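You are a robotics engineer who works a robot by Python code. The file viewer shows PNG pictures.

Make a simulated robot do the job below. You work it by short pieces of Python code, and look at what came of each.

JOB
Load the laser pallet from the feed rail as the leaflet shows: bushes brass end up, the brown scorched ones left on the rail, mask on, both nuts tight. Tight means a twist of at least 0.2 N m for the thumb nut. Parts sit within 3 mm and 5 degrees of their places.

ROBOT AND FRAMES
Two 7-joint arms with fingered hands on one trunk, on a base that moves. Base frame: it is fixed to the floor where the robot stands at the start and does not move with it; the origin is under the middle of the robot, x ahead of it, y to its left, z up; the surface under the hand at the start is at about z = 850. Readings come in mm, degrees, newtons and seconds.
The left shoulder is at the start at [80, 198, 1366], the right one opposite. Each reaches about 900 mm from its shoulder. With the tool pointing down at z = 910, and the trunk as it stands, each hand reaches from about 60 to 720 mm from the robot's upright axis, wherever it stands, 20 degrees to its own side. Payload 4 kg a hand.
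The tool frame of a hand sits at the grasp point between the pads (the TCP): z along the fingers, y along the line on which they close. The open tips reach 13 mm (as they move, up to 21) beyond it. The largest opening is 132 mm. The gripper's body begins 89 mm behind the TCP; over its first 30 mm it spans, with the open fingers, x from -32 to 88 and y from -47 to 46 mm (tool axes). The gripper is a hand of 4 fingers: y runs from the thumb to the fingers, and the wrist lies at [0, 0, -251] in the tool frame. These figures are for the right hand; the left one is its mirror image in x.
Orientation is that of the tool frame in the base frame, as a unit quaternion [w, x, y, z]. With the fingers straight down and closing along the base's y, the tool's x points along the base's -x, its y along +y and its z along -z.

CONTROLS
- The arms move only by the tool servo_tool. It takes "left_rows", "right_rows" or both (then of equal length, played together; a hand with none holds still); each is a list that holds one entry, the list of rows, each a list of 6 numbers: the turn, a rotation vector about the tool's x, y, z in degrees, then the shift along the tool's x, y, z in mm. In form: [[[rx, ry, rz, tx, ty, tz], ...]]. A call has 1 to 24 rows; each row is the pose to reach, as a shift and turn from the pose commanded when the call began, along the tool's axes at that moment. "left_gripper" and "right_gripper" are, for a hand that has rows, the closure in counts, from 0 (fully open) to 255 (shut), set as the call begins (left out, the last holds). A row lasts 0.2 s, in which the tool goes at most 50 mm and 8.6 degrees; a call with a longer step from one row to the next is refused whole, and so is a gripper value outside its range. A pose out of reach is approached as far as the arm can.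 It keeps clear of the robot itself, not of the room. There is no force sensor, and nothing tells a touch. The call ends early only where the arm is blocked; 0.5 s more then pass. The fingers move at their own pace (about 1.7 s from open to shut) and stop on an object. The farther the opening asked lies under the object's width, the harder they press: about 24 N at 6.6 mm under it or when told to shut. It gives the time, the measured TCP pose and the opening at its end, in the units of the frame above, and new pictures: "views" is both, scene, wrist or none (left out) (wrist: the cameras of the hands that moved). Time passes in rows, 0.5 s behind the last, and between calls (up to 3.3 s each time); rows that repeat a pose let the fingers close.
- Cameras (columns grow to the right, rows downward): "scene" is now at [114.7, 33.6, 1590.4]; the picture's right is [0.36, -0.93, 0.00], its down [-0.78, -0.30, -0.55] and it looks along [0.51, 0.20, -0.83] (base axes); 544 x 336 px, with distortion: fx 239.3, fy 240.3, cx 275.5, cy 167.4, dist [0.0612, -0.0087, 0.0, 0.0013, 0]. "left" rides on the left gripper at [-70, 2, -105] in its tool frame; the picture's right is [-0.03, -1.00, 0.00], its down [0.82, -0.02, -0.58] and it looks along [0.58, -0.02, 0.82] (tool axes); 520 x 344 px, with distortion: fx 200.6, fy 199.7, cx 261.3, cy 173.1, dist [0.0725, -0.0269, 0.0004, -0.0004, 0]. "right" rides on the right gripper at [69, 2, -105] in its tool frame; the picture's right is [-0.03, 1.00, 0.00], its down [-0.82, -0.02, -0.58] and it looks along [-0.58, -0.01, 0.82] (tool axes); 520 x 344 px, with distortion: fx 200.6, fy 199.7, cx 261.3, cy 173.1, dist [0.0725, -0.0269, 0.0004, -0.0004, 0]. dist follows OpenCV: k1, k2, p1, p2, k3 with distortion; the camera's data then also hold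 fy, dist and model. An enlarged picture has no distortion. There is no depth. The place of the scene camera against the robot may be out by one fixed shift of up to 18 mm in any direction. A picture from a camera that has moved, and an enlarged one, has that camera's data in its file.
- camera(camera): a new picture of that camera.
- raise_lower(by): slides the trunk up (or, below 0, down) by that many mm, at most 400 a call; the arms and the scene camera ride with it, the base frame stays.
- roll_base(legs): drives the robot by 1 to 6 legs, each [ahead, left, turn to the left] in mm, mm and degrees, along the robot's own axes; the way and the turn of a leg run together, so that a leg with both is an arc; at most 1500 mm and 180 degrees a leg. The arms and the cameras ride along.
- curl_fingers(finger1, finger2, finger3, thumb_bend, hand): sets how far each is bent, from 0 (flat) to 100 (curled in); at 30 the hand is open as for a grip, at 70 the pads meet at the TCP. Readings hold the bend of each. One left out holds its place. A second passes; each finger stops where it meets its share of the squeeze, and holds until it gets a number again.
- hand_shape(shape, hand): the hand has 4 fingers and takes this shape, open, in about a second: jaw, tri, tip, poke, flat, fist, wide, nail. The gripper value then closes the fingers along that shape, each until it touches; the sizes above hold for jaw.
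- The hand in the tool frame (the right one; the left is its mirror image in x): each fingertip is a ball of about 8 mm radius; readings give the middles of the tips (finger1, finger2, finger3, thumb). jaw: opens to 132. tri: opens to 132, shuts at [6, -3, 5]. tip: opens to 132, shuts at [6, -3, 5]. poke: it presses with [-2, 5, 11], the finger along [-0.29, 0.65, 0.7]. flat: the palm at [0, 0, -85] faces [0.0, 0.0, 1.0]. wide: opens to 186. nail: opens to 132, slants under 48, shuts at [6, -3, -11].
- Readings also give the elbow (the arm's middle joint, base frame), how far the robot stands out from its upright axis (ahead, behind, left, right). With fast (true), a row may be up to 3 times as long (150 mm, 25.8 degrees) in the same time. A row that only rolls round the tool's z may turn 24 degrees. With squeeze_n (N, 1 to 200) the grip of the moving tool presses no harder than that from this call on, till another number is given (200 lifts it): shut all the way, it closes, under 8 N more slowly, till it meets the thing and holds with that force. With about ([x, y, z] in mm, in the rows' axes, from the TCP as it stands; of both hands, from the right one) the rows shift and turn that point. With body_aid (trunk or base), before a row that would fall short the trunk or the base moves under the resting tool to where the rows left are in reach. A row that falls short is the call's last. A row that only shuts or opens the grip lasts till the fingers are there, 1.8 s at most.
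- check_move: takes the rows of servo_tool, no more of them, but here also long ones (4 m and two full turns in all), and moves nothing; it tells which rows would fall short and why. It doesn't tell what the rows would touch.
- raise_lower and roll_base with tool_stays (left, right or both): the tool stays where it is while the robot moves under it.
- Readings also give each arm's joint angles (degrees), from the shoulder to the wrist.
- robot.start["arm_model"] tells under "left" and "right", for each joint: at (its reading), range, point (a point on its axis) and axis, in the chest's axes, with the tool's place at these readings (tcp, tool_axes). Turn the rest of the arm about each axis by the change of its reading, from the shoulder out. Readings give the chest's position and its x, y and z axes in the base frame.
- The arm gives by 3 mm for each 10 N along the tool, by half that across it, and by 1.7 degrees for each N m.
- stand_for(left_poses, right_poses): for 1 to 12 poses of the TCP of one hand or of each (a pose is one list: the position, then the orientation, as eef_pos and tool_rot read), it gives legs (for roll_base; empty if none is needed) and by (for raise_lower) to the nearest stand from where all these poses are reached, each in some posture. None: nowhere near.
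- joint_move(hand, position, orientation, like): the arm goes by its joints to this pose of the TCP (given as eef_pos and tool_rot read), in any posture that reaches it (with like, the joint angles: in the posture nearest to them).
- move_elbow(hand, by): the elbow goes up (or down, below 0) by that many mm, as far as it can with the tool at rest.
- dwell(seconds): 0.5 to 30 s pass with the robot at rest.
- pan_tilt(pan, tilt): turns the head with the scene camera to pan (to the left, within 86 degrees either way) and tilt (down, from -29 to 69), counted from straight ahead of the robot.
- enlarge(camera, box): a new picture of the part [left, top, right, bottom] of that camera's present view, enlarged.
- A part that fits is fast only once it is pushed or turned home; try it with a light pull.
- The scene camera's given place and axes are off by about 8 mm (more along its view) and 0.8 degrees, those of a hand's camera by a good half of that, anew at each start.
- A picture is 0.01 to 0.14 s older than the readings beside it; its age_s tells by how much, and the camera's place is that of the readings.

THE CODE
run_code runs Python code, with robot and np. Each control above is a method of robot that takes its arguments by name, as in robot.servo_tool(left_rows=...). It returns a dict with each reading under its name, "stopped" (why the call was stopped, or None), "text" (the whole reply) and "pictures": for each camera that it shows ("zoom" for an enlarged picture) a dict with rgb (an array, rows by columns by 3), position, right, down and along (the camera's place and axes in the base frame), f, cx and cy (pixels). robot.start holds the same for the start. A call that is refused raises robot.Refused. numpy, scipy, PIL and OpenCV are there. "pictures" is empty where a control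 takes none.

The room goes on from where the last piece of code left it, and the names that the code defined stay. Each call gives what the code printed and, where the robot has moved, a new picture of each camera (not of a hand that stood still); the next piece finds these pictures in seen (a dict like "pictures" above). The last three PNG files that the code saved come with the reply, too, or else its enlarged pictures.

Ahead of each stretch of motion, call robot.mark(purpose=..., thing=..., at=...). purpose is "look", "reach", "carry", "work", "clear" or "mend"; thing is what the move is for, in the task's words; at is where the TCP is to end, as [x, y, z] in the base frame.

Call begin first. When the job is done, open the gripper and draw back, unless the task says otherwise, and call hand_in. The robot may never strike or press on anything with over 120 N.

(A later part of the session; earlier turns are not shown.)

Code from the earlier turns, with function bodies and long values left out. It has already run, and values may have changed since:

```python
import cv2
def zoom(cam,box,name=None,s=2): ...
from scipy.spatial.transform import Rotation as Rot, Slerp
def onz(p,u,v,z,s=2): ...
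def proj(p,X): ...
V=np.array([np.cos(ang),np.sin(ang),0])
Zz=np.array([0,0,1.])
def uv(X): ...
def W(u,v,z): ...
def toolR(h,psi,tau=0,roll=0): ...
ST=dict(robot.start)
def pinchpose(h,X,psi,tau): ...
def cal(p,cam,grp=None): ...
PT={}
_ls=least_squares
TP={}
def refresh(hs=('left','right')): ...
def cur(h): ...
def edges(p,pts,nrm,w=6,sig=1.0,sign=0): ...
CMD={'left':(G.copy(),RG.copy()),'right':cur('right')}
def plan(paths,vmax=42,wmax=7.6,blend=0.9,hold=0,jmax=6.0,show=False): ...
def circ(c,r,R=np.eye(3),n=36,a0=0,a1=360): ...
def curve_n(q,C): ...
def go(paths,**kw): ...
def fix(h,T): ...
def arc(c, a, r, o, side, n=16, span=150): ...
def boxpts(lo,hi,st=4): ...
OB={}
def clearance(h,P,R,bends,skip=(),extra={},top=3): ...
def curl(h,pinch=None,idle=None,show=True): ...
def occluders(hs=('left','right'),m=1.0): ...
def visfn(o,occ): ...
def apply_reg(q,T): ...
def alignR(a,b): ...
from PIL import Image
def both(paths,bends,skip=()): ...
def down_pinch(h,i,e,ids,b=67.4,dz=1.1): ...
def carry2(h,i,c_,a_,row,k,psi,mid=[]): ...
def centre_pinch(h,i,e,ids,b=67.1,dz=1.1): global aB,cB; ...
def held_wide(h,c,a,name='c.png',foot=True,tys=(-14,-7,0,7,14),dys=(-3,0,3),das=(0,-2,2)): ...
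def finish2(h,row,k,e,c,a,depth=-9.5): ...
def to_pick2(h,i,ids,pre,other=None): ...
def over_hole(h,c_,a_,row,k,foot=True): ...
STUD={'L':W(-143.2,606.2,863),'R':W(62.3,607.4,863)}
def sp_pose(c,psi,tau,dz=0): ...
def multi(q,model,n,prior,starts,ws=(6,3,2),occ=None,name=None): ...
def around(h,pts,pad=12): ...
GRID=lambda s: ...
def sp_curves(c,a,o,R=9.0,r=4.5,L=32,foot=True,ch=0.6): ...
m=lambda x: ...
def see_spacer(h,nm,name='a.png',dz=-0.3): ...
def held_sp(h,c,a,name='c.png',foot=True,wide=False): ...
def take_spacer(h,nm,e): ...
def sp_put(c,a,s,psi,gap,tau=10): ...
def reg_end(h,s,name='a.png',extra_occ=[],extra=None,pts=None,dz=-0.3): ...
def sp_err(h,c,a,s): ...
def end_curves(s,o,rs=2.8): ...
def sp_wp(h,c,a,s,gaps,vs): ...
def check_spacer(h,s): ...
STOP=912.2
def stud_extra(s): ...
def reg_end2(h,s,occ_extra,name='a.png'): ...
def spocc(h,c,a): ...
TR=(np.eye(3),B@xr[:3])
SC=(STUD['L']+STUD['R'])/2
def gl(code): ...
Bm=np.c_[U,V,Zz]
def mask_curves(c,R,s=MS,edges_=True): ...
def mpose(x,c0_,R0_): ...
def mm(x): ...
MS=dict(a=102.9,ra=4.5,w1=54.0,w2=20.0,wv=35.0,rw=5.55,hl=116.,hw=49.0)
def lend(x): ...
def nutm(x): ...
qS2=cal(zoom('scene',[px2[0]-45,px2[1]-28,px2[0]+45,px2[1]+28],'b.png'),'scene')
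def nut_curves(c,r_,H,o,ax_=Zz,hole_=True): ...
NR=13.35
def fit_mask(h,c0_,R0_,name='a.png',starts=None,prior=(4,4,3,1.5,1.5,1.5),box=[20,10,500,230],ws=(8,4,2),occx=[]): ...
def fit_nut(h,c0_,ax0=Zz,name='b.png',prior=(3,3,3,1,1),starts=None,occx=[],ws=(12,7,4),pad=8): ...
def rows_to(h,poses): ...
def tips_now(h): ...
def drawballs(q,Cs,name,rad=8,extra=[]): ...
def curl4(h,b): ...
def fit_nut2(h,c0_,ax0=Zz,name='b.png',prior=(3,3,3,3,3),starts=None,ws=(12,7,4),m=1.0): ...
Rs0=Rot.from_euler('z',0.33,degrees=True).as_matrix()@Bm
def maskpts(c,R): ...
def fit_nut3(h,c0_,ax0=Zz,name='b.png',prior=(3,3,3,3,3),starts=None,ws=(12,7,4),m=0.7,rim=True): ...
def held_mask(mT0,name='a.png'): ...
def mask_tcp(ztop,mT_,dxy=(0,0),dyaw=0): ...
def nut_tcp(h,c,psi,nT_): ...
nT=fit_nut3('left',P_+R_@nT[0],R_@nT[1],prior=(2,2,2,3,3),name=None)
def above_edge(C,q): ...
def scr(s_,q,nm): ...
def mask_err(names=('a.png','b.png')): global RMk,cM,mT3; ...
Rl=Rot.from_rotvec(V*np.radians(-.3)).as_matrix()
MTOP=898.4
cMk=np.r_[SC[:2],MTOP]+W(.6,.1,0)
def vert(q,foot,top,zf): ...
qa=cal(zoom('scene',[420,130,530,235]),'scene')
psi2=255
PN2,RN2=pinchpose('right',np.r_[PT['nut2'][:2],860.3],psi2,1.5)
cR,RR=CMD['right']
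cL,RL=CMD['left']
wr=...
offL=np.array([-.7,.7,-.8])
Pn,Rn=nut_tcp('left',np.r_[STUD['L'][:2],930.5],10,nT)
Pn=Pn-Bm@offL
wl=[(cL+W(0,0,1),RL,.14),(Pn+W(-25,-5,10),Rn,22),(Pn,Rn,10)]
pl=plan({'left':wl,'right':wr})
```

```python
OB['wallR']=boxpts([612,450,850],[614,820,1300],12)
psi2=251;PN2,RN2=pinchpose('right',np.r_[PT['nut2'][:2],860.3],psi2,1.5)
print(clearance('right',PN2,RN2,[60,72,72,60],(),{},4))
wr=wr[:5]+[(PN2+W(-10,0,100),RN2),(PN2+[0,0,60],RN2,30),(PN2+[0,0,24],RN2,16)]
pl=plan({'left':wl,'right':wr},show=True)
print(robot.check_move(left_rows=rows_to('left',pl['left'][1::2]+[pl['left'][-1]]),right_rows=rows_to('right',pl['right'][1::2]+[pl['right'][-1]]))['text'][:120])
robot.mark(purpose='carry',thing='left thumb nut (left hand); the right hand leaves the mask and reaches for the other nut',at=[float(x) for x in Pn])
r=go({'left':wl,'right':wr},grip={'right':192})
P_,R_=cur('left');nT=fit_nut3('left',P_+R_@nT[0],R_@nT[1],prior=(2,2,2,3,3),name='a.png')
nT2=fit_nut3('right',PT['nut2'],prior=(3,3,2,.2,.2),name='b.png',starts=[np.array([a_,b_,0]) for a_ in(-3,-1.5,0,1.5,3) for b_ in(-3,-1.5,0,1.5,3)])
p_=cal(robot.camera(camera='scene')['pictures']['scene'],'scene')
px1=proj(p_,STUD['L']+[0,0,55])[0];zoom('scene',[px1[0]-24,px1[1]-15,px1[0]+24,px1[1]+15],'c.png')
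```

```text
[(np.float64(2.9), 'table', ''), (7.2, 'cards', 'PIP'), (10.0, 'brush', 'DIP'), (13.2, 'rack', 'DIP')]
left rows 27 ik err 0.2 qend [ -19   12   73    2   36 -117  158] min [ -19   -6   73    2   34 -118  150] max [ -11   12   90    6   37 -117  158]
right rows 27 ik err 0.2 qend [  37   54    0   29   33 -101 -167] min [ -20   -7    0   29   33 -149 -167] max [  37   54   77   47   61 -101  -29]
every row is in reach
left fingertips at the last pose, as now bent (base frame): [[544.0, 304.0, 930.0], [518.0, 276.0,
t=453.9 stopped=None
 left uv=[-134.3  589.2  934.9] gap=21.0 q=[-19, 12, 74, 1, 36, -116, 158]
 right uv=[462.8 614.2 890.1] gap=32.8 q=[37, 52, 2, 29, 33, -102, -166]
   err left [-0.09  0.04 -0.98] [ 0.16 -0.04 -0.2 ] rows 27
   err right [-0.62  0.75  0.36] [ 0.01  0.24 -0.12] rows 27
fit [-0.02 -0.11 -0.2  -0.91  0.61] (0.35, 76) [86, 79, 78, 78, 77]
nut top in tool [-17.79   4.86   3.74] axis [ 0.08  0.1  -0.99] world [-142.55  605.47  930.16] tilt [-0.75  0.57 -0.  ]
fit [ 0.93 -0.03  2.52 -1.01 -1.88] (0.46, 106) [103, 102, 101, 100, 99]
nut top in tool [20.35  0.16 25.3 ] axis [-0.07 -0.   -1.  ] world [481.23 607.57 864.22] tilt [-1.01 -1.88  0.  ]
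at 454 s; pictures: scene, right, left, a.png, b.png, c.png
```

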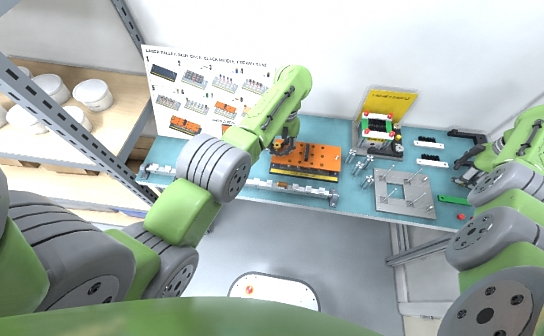

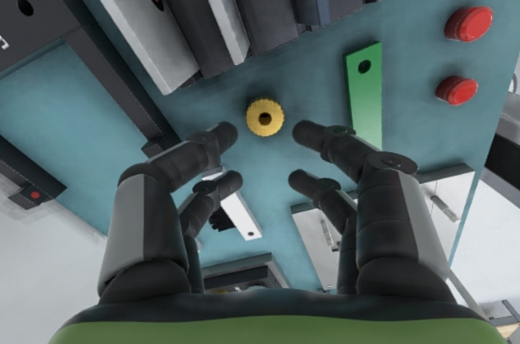

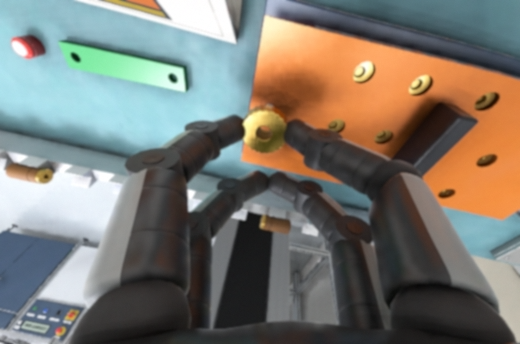

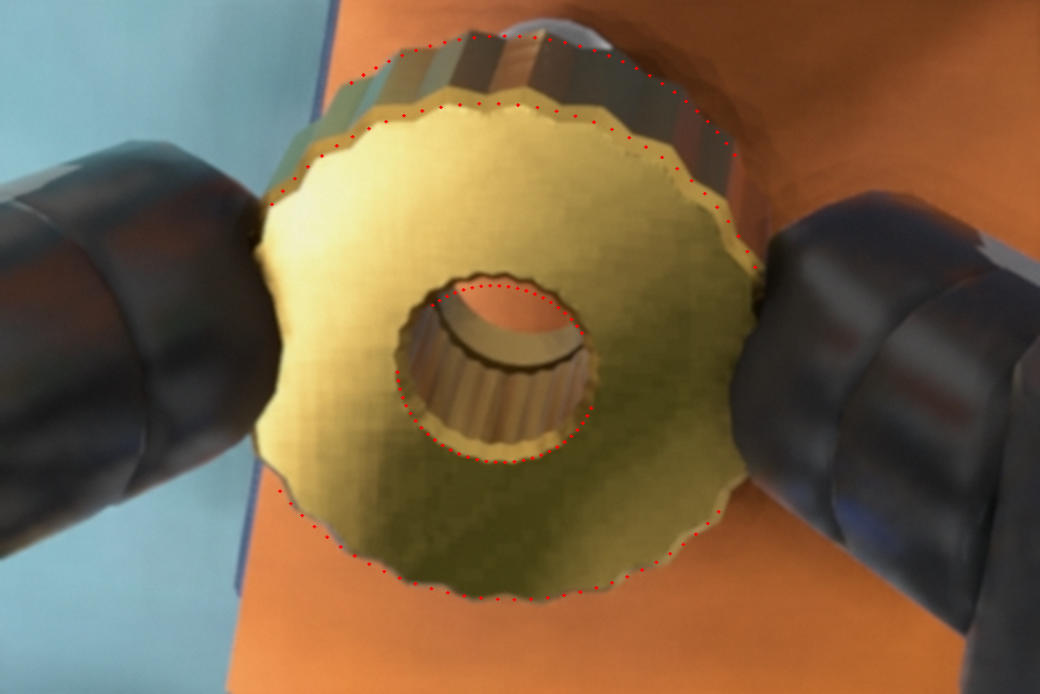

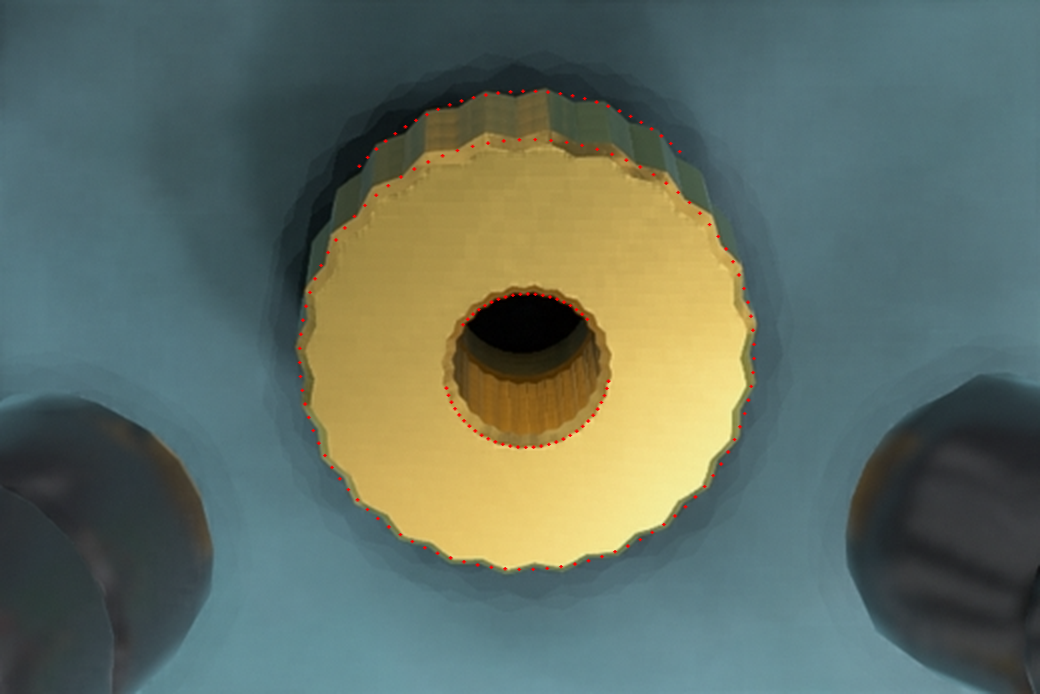

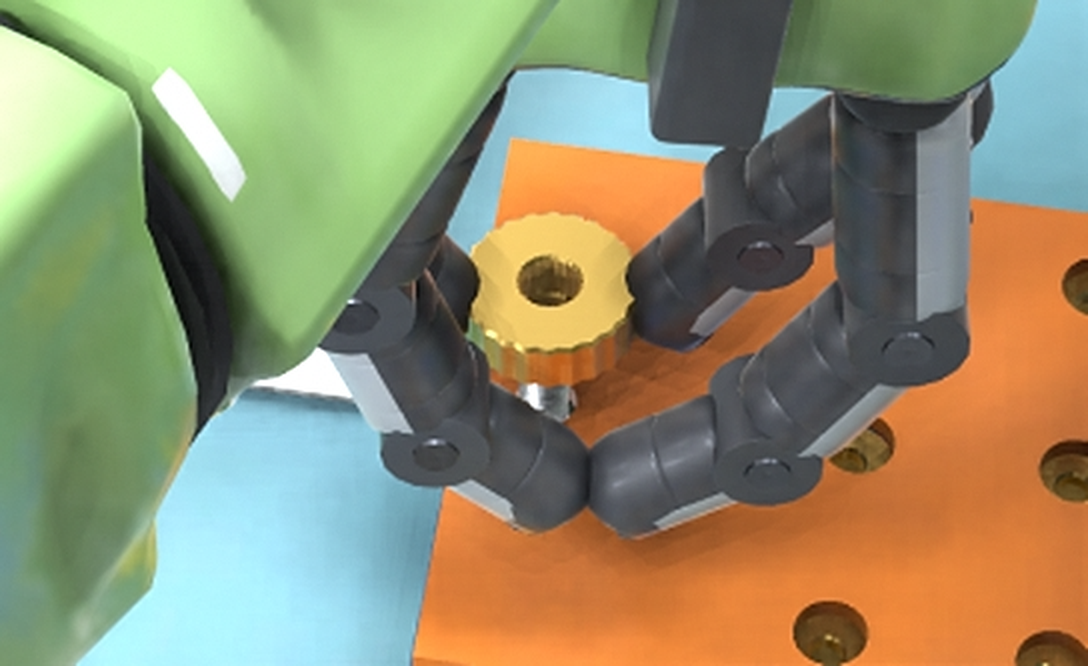

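```python
refresh()
qs=cal(zoom('scene',[265,132,350,185]),'scene');occL=occluders(['left'],3);os_=qs['position']
# scene shift from the pallet's screws and the right stud
xs=multi(qs,lambda x:[circ(PT[k]+Bm@[x[0],x[1],0],2.75,n=20) for k in('scFL','scFR')]+[circ(STUD['R']+Bm@[x[0],x[1],STOP-863],2.93,n=16)],2,[2,2],[g[:2] for g in GRID(.8)],ws=(4,3,2),occ=occL)
TS=(np.eye(3),Bm@[xs[0],xs[1],0]);qs=apply_reg(qs,TS)
hocc=[(cMk+Rs0@[0,-24,z_],cMk+Rs0@[0,24,z_],7) for z_ in(5,15)]
def mdm(y):
    C=mask_curves(cMk+Bm@[y[0],y[1],0],Rot.from_euler('z',y[2],degrees=True).as_matrix()@Rs0,MS);return C[2:]
y=multi(qs,mdm,3,[2,2,1],[g[:2] for g in GRID(.8)],ws=(4,3,2),occ=occL+hocc,name='a.png')
cMk=cMk+Bm@[y[0],y[1],0];RMk=Rot.from_euler('z',y[2],degrees=True).as_matrix()@Rs0
print('mask',uv(cMk-np.r_[SC[:2],0]),'yaw',y[2])
def reg_mask(h,name=None,box=None,occx=[]):
    refresh([h]);q=cal(robot.camera(camera=h)['pictures'][h],h);px=proj(q,np.vstack(mask_curves(cMk,RMk,MS)[2:]))
    P,R=cur(h);X=np.vstack(mask_curves(cMk,RMk,MS)[2:]);k=(px[:,0]>5)&(px[:,0]<515)&(px[:,1]>5)&(px[:,1]<230)&((X-q['position'])@q['along']>30)
    lo=np.maximum(px[k].min(0)-10,0);hi=np.minimum(px[k].max(0)+10,[520,344]);q=cal(zoom(h,box or [*lo,*hi]),h)
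    d0=uv(P-CMD[h][0]);piv=P
    def T(x): 
        Rr=Rot.from_rotvec(Bm@np.radians(x[3:6])).as_matrix();return Rr,piv+Bm@x[:3]-Rr@piv
    def md(x):
        Rr,t=T(x);return [C@Rr.T+t for C in mask_curves(cMk,RMk,MS)[2:]]
    x=multi(q,md,6,[3,3,2,.4,.4,.5],[d0+g for g in GRID(1.2)],ws=(7,4,2),occ=occluders([h],1.5)+hocc+occx,name=name)
    fix(h,T(x));return T(x)
P_,R_=cur('left');nc=P_+R_@nT[0]
TL=reg_mask('left','b.png',occx=[(nc,nc-[0,0,8],15)])
def nut_two(h,T,c0_,ax0,names=('a.png','c.png'),scene=True,prior=(3,3,3,4,4,.3),starts=None):
    refresh([h]);P,R=cur(h);cr=T[0]@c0_+T[1];qh=apply_reg(around(h,[cr+Bm@[a_,b_,0] for a_ in(-13,13) for b_ in(-13,13)],5),T);fix(h,T)
    p_=cal(robot.camera(camera='scene')['pictures']['scene'],'scene');px1=proj(p_,c0_)[0];q2=apply_reg(cal(zoom('scene',[px1[0]-24,px1[1]-15,px1[0]+24,px1[1]+15]),'scene'),TS)
    occ=occluders([h],.7);out=[]
    def cv(x,o):
        a_=Rot.from_rotvec(Bm@np.radians([x[3],x[4],0])).as_matrix()@ax0;c=c0_+Bm@x[:3];Ra=alignR(Zz,a_);r_=NR+x[5]
        return [circ(c,r_,Ra,n=96),arc(c+0.5*a_,a_,4.85,o,-1,n=30,span=160),arc(c-7.95*a_,a_,r_,o,1,n=30,span=90)]
    best=None
    for s in starts or [np.zeros(3)]+list(GRID(1.0)):
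        x=np.r_[s,0,0,0];x0=np.zeros(6)
        for w in(10,6,4,3):
            E=[]
            for qi,q in enumerate([qh,q2] if scene else [qh]):
                for i,C in enumerate(cv(x,q['position'])):
                    px,n=curve_n(q,C);vis=visfn(q['position'],occ)(C);e,m=edges(q,px,n,w*(1 if qi==0 else .5));k=(m>3)&vis
                    if k.any(): E.append((q,i,e,n,k,np.linalg.norm(c0_-q['position'])/q['f']))
            f=lambda y:np.r_[np.concatenate([np.sum((proj(q,cv(y,q['position'])[i])-e)*n,1)[k]*sc/.15 for q,i,e,n,k,sc in E]),(y-x0)/np.array(prior)]
            r=_ls(f,x,loss='cauchy',f_scale=max(w/4,1));x=r.x
        res=r.fun[:-6];sc=len(res)/(0.7+np.median(np.abs(res)))
        if best is None or sc>best[0]: best=(sc,x,np.median(np.abs(res)),len(res))
    x=best[1];ims=[]
    for q in(qh,q2):
        im=np.array(Image.fromarray(q['rgb']).resize((q['rgb'].shape[1]*2,q['rgb'].shape[0]*2),Image.LANCZOS))
        for p2 in proj(q,np.vstack(cv(x,q['position'])))*2+.5: cv2.circle(im,tuple(np.round(p2*16).astype(int)),20,(255,0,0),-1,cv2.LINE_AA,4)
        ims.append(im[:660,170:870])
    Image.fromarray(np.hstack(ims)).save(names[1])
    c=c0_+Bm@x[:3];a_=Rot.from_rotvec(Bm@np.radians([x[3],x[4],0])).as_matrix()@ax0;P,R=cur(h);s_='L' if uv(c)[0]<-40 else 'R'
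    with np.printoptions(precision=2): print('nut top',uv(c),'foot - stud',uv(c-12.4*a_-STUD[s_]-[0,0,STOP-863]),'tilt',uv(np.degrees(np.cross(Zz,a_))),'r',round(NR+x[5],2),'res',round(best[2],2),best[3],'| in tool',R.T@(c-P),R.T@a_)
    return c,a_
P_,R_=cur('left');cN,aN=nut_two('left',TL,P_+R_@nT[0],R_@nT[1])
```

```text
fit [0.07 0.1 ] (0.14, 48) [75, 75, 75, 75, 75]
fit [-0.39  0.47  0.11] (0.18, 275) [413, 412, 410, 407, 407]
mask [  0.2   0.6 898.4] yaw 0.11161581164682008
fit [ 0.14 -1.16 -0.48 -0.05 -0.02 -0.34] (0.22, 163) [245, 244, 243, 243, 241]
  true - cmd [-0.23  1.19 -0.51] [ 0.21 -0.02  0.13]
  true - cmd [-0.23  1.19 -0.51] [ 0.21 -0.02  0.13]
nut top [-142.86  606.69  930.42] foot - stud [ 0.82 -0.16  5.84] tilt [-3.01 -2.18  0.  ] r 13.38 res 0.61 188 | in tool [-17.92   4.88   3.97] [ 0.03  0.14 -0.99]
at 454 s; pictures: a.png, b.png, c.png
```

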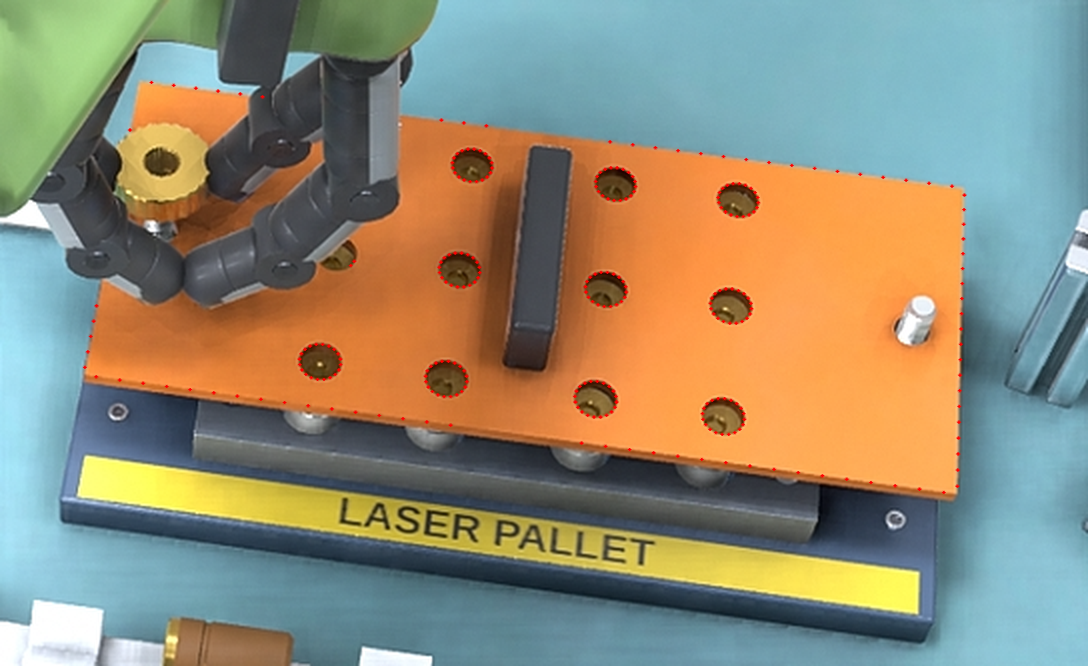

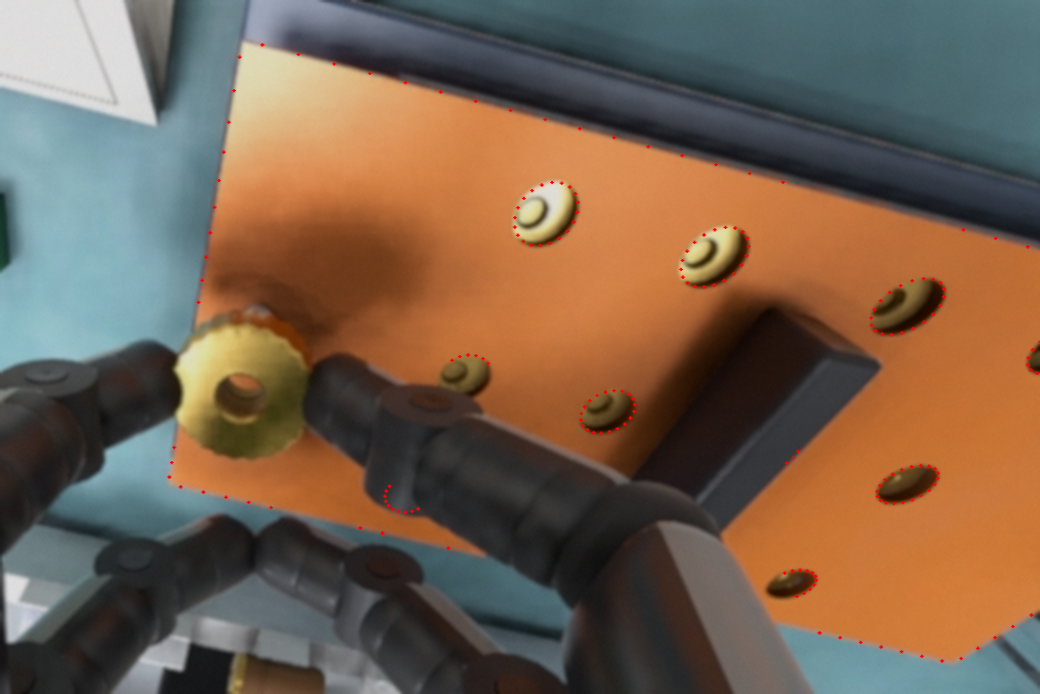

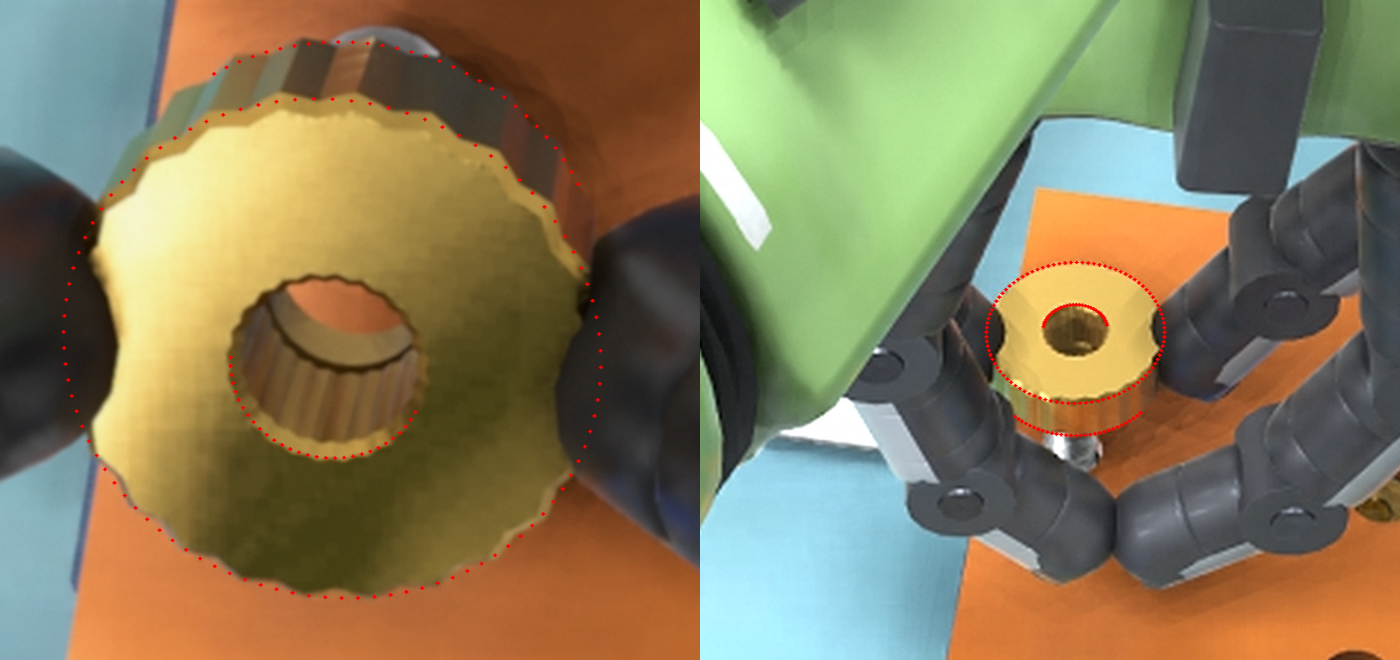

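```python
curl('right',None,72.5)
refresh();P_,R_=cur('right');print('reading-cmd',uv(P_-CMD['right'][0]))
nT2=fit_nut3('right',PT['nut2']+Bm@[0,0,uv(P_-CMD['right'][0])[2]+.3],prior=(3,3,.05,.02,.02),name='b.png',starts=[np.array([a_,b_,0]) for a_ in(-3,-1.5,0,1.5,3) for b_ in(-3,-1.5,0,1.5,3)])
cR,RR=CMD['right'];dR=RR@(nT2[0]-np.array([18,0,5.]))+[0,0,-1.5];print('right shift',uv(dR))
fix('left',TL);P_,R_=cur('left');aT_=np.array([.03,.13,-.99]);aT_/=np.linalg.norm(aT_);nT=(R_.T@(cN-P_),aT_)
def nut_cmd(h,nT_,s_,zfoot,dpsi=0):
    # command that puts the held nut square on the stud's axis with its foot at zfoot (cur(h) must be the true pose)
    P,R=cur(h);Ra=Rot.from_euler('z',dpsi,degrees=True).as_matrix()@alignR(R@nT_[1],Zz);Rt=Ra@R;Pt=np.r_[STUD[s_][:2],zfoot+12.4]-Rt@nT_[0]
    return CMD[h][0]+Pt-P,Ra@CMD[h][1]
Pn,Rn=nut_cmd('left',nT,'L',STOP+1.0);print(uv(Pn-CMD['left'][0]))
```

```text
curl right None [60.0, 71.0, 71.0, 60.0] [[18.0, 24.9, 5.7], [-18.3, 6.5, 2.3], [-17.8, -6.9, 3.7], [19.6, -24.8, 4.4]]
reading-cmd [-0.7  0.2  0.5]
fit [ 0.95  0.21  1.16 -0.   -0.  ] (0.46, 106) [102, 101, 101, 101, 101]
nut top in tool [20.17 -0.62 26.01] axis [-0.03  0.   -1.  ] world [481.25 607.81 863.63] tilt [-0. -0.  0.]
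right shift [  1.7   0.1 -22.6]
  true - cmd [-0.13  1.26 -0.5 ] [ 0.21 -0.    0.13]
[-0.2 -0.7 -6. ]
at 455 s; pictures: scene, b.png
```

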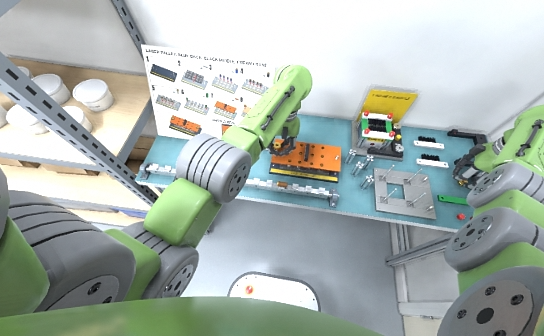

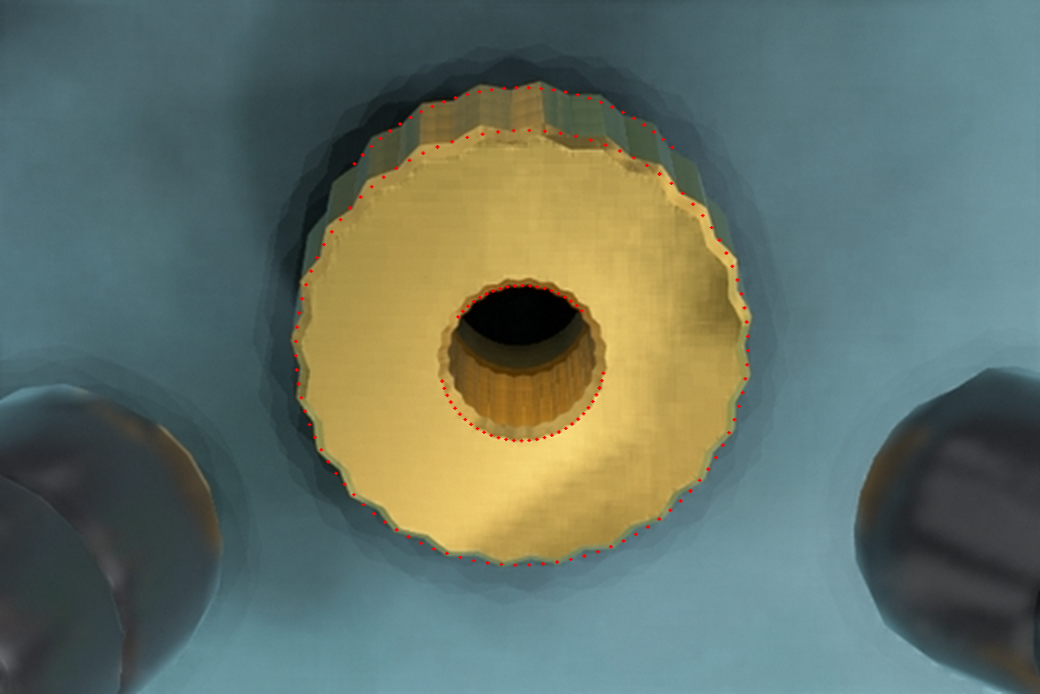

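```python
dR=W(1.4,0.1,-23.3)
r=go({'left':[(Pn,Rn,2)],'right':[(cR+dR*[1,1,.55],RR,8),(cR+dR,RR,4)]},wmax=1.5)
P_,R_=cur('left');nc=P_+R_@nT[0];TL=reg_mask('left',None,occx=[(nc,nc-[0,0,8],15)])
P_,R_=cur('left');cN,aN=nut_two('left',TL,P_+R_@nT[0],R_@nT[1])
refresh();P_,R_=cur('right');print('reading-cmd',uv(P_-CMD['right'][0]),ST['right_fingertips'])
nT2=fit_nut3('right',P_+R_@[18,0,3.5],prior=(3,3,2,.02,.02),name='b.png')
```

```text
t=457.3 stopped=None
 left uv=[-134.8  589.3  930.6] gap=21.0 q=[-20, 7, 71, 14, 35, -119, 160]
 right uv=[464.2 612.2 866.7] gap=34.4 q=[37, 59, -5, 24, 30, -93, -170]
   err left [-0.3   0.81  0.65] [-0.   -0.15 -0.16] rows 6
   err right [-0.58 -1.36  0.21] [ 0.05  0.17 -0.12] rows 6
fit [ 0.09  0.23  1.16 -0.03 -0.17 -0.31] (0.18, 154) [240, 240, 239, 235, 235]
  true - cmd [-0.39  0.58 -0.51] [0.03 0.02 0.15]
  true - cmd [-0.39  0.58 -0.51] [0.03 0.02 0.15]
nut top [-143.47  605.54  925.37] foot - stud [ 0.25 -0.84  0.78] tilt [-0.83 -2.39  0.  ] r 13.38 res 0.69 170 | in tool [-17.9    4.95   4.17] [ 0.01  0.17 -0.99]
reading-cmd [-0.6 -1.4  0.2] [[18.0, 24.9, 5.7], [-18.3, 6.5, 2.3], [-17.8, -6.9, 3.7], [19.6, -24.8, 4.4]]
fit [0.7  0.55 0.42 0.   0.  ] (0.56, 86) [80, 80, 79, 79, 79]
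nut top in tool [18.47 -0.75  3.06] axis [-0.03  0.   -1.  ] world [481.84 606.84 863.07] tilt [0. 0. 0.]
at 457 s; pictures: scene, right, left, c.png, b.png
```

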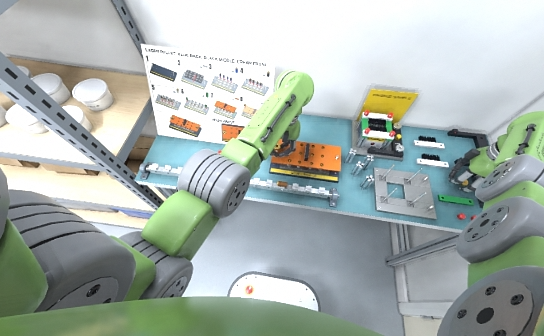

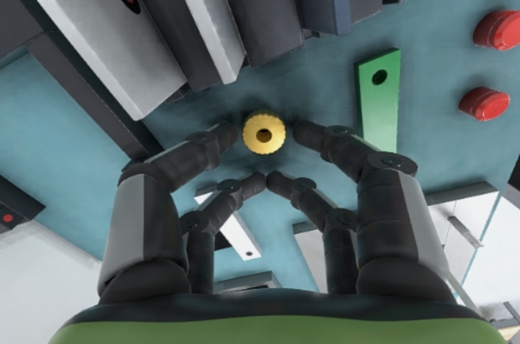

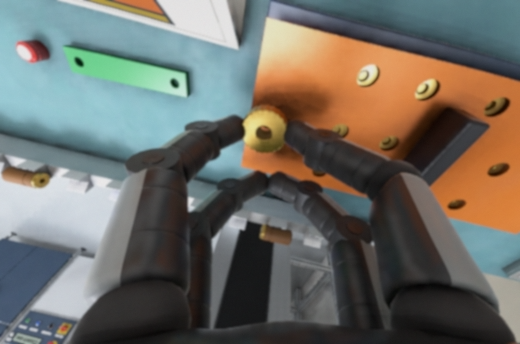

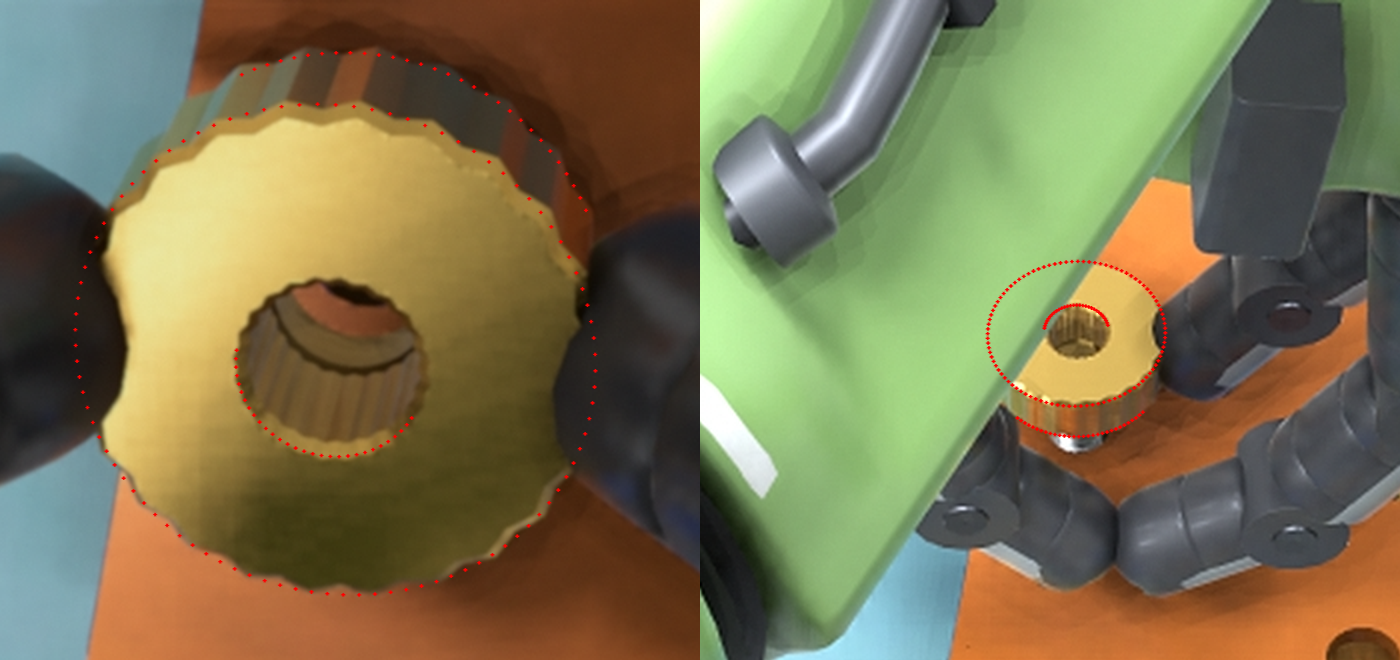

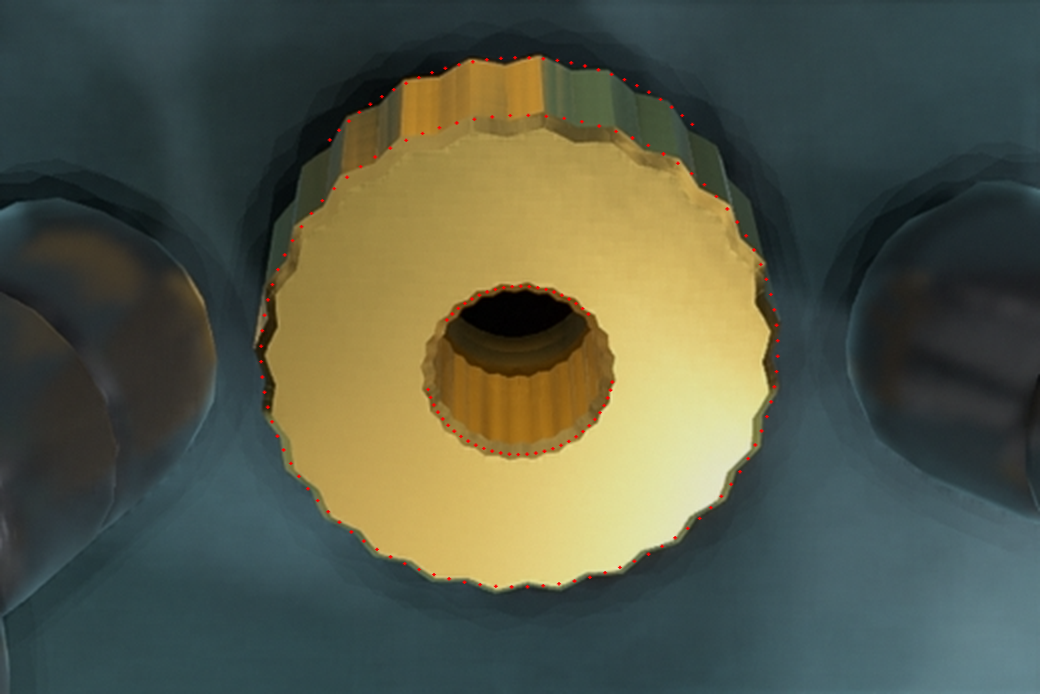

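```python
cL,RL=CMD['left'];cR,RR=CMD['right'];Rt_=Rot.from_rotvec(Bm@np.radians([.5,1.0,0])).as_matrix()
P_,R_=cur('left');foot=cN-12.4*aN;Pl=cL+(Rt_@(P_-foot)+foot-P_)+W(0,.8,0)
r=go({'left':[(Pl+[0,0,-.5],Rt_@RL,1),(Pl+[0,0,-4.5],Rt_@RL,2)],'right':[(cR+W(0,.4,-1.0),RR,1)]},wmax=1.5,blend=.5)
curl('right',65.2)
P_,R_=cur('left');nc=P_+R_@nT[0];TL=reg_mask('left',None,occx=[(nc,nc-[0,0,8],15)])
P_,R_=cur('left');cN,aN=nut_two('left',TL,P_+R_@nT[0],R_@nT[1]);print(ST['left_fingertips'])
refresh();P_,R_=cur('right');print('reading-cmd',uv(P_-CMD['right'][0]),tips_now('right'))
nT2=fit_nut3('right',P_+R_@[18,0,3.],prior=(3,3,2,1,1),name='b.png')
```

```text
t=458.4 stopped=None
 left uv=[-135.3  587.6  925.3] gap=21.0 q=[-21, 6, 69, 17, 34, -120, 162]
 right uv=[464.8 614.3 867.5] gap=34.4 q=[37, 60, -5, 23, 29, -93, -170]
   err left [-1.14 -1.51  0.14] [ 0.2  -0.08 -0.13] rows 4
   err right [0.01 0.35 2.04] [ 0.08  0.19 -0.08] rows 4
curl right None [62.0, 71.0, 71.0, 64.0] [[18.1, 20.3, 6.9], [-18.3, 6.5, 2.3], [-17.8, -6.9, 3.7], [18.2, -16.6, 5.2]]
fit [ 0.25 -1.8   0.88  0.08 -0.19 -0.26] (0.18, 141) [221, 216, 216, 215, 213]
  true - cmd [-0.49  0.74 -0.54] [ 0.1  -0.01  0.18]
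  true - cmd [-0.49  0.74 -0.54] [ 0.1  -0.01  0.18]
nut top [-143.15  606.1   920.89] foot - stud [-0.69  0.69 -3.66] tilt [3.67 3.45 0.  ] r 13.45 res 0.47 119 | in tool [-17.6    4.82   4.12] [ 0.09  0.1  -0.99]
[[-17.9, 21.3, 7.6], [18.2, 7.0, 3.8], [18.0, -7.2, 3.5], [-17.6, -12.6, 4.7]]
reading-cmd [-0.1  0.2  2. ] [[ 18.4  21.4   8. ]
 [-17.9   8.4   4. ]
 [-18.   -5.6   5. ]
 [ 18.3 -15.7   5.9]]
fit [-1.1  -1.5  -0.28  1.81 -1.6 ] (0.5, 75) [82, 80, 80, 79, 78]
nut top in tool [17.46  1.77  3.29] axis [-0.05  0.04 -1.  ] world [480.54 606.79 863.67] tilt [ 1.81 -1.6   0.  ]
at 460 s; pictures: scene, right, left, c.png, b.png
```

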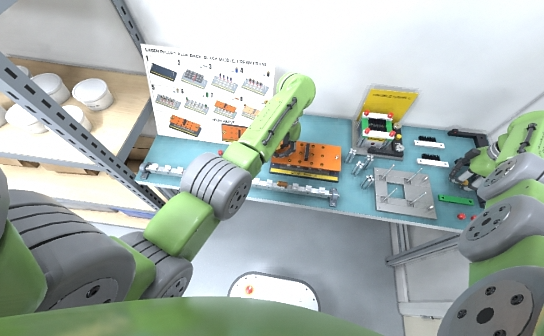

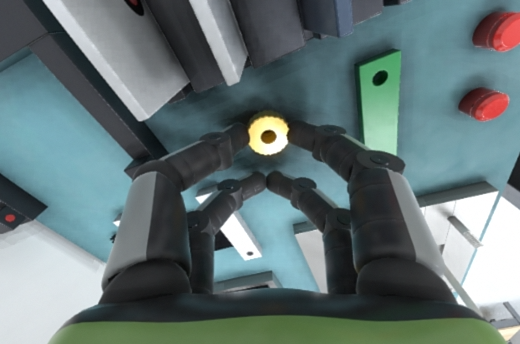

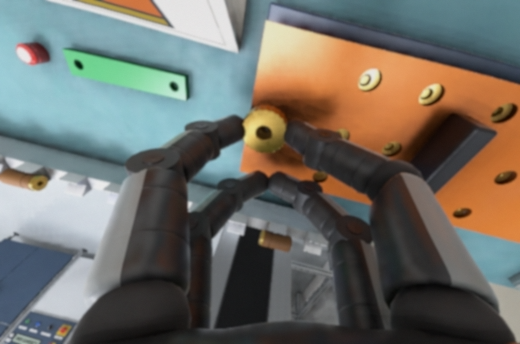

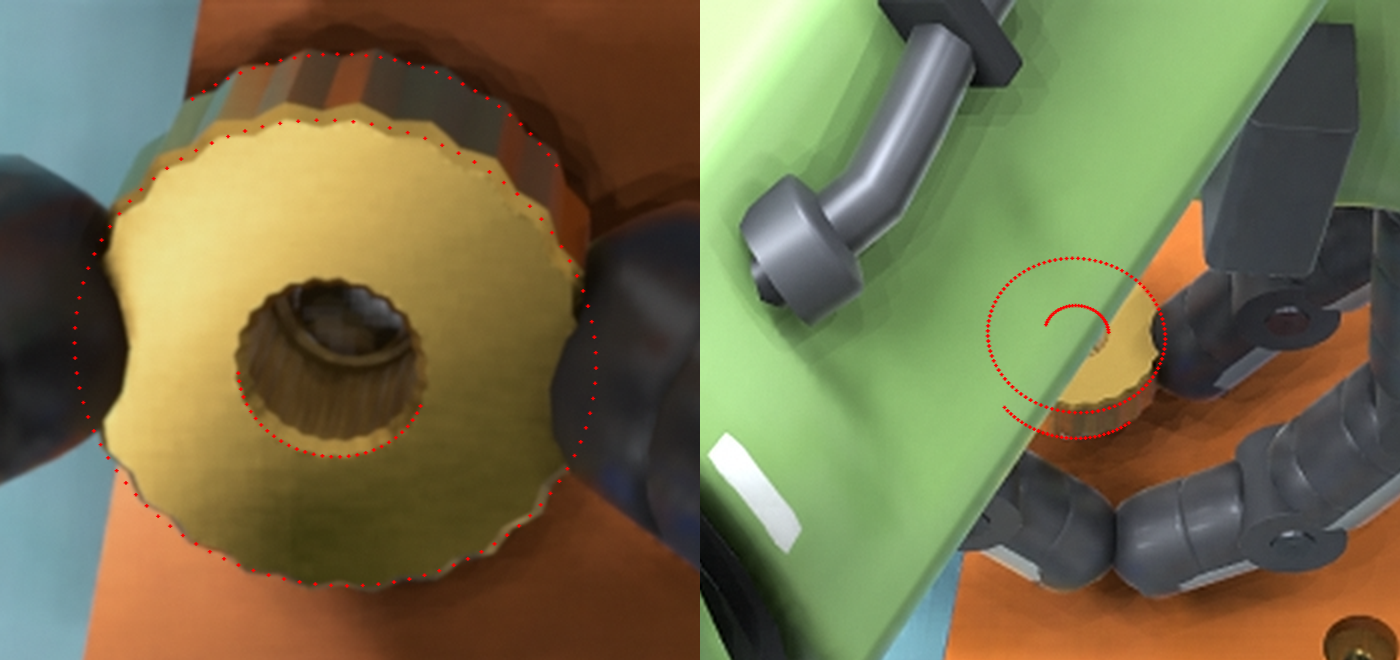

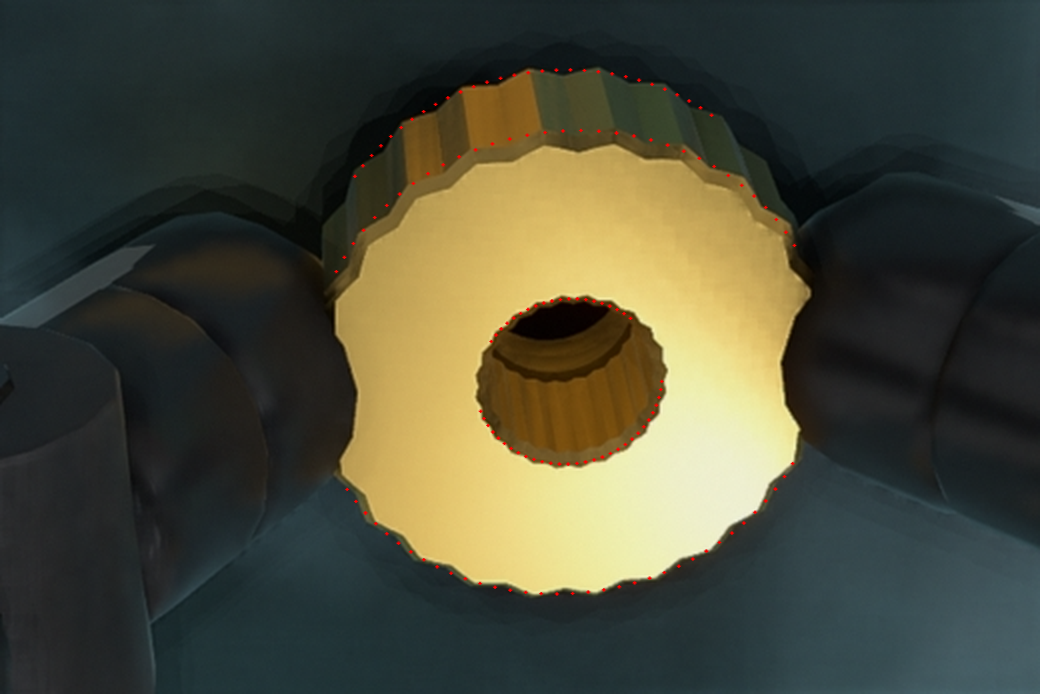

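```python
cL,RL=CMD['left'];cR,RR=CMD['right'];nT=(np.array([-17.8,4.9,4.1]),aT_)
r=go({'left':[(cL+[0,0,-4],RL,1.2)],'right':[(cR+[0,0,8],RR,4),(cR+W(-1,0,22),RR,9)]},blend=.5)
def held_top(h,name='c.png'):
    global TL,TR
    nT_=nT if h=='left' else nT2
    refresh([h]);P_,R_=cur(h);nc=P_+R_@nT_[0];T=reg_mask(h,None,occx=[(nc,nc-[0,0,8],15)]);P,R=cur(h);TP_=(P.copy(),R.copy())
    t=fit_nut3(h,T[0]@(P+R@nT_[0])+T[1],T[0]@R@nT_[1],prior=(2,2,2,1,1),name=name);TP[h]=TP_
    c=P+R@t[0];print('  true nut top',uv(c),'gap to mask',round(c[2]-12.4-MTOP,2));return t
held_top('left');print(ST['left_fingertips'])
refresh();P_,R_=cur('right');nT2=fit_nut3('right',P_+R_@nT2[0],R_@nT2[1],prior=(2,2,2,2,2),name='b.png')
```

```text
t=461.8 stopped=None
 left uv=[-133.5  588.   922.5] gap=21.1 q=[-21, 6, 68, 17, 34, -119, 161]
 right uv=[462.9 612.  889.2] gap=21.3 q=[37, 52, 4, 29, 34, -102, -166]
   err left [ 0.66 -1.12  1.36] [ 0.17 -0.19 -0.09] rows 5
   err right [-0.95 -1.96  1.75] [ 0.02  0.22 -0.  ] rows 5
fit [ 1.06 -1.72  1.63  0.03 -0.09 -0.29] (0.19, 132) [199, 199, 194, 194, 193]
  true - cmd [-0.41  0.6  -0.27] [ 0.14 -0.1   0.2 ]
fit [ 0.12  0.54  1.42  0.41 -0.17] (0.41, 84) [87, 86, 86, 85, 85]
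nut top in tool [-18.28   4.89   2.66] axis [ 0.04  0.13 -0.99] world [-141.89  605.01  920.23] tilt [0.87 0.66 0.  ]
  true nut top [-143.   606.7  918.6] gap to mask 7.81
[[-17.9, 21.3, 7.6], [18.2, 7.0, 3.8], [18.0, -7.2, 3.5], [-17.6, -12.6, 4.7]]
fit [-0.68 -0.28 -0.64  2.01 -3.62] (0.48, 80) [94, 94, 93, 92, 89]
nut top in tool [16.93  2.26  3.95] axis [-0.09  0.09 -0.99] world [478.01 604.35 884.76] tilt [ 3.82 -5.17  0.  ]
at 462 s; pictures: scene, right, left, c.png, b.png
```

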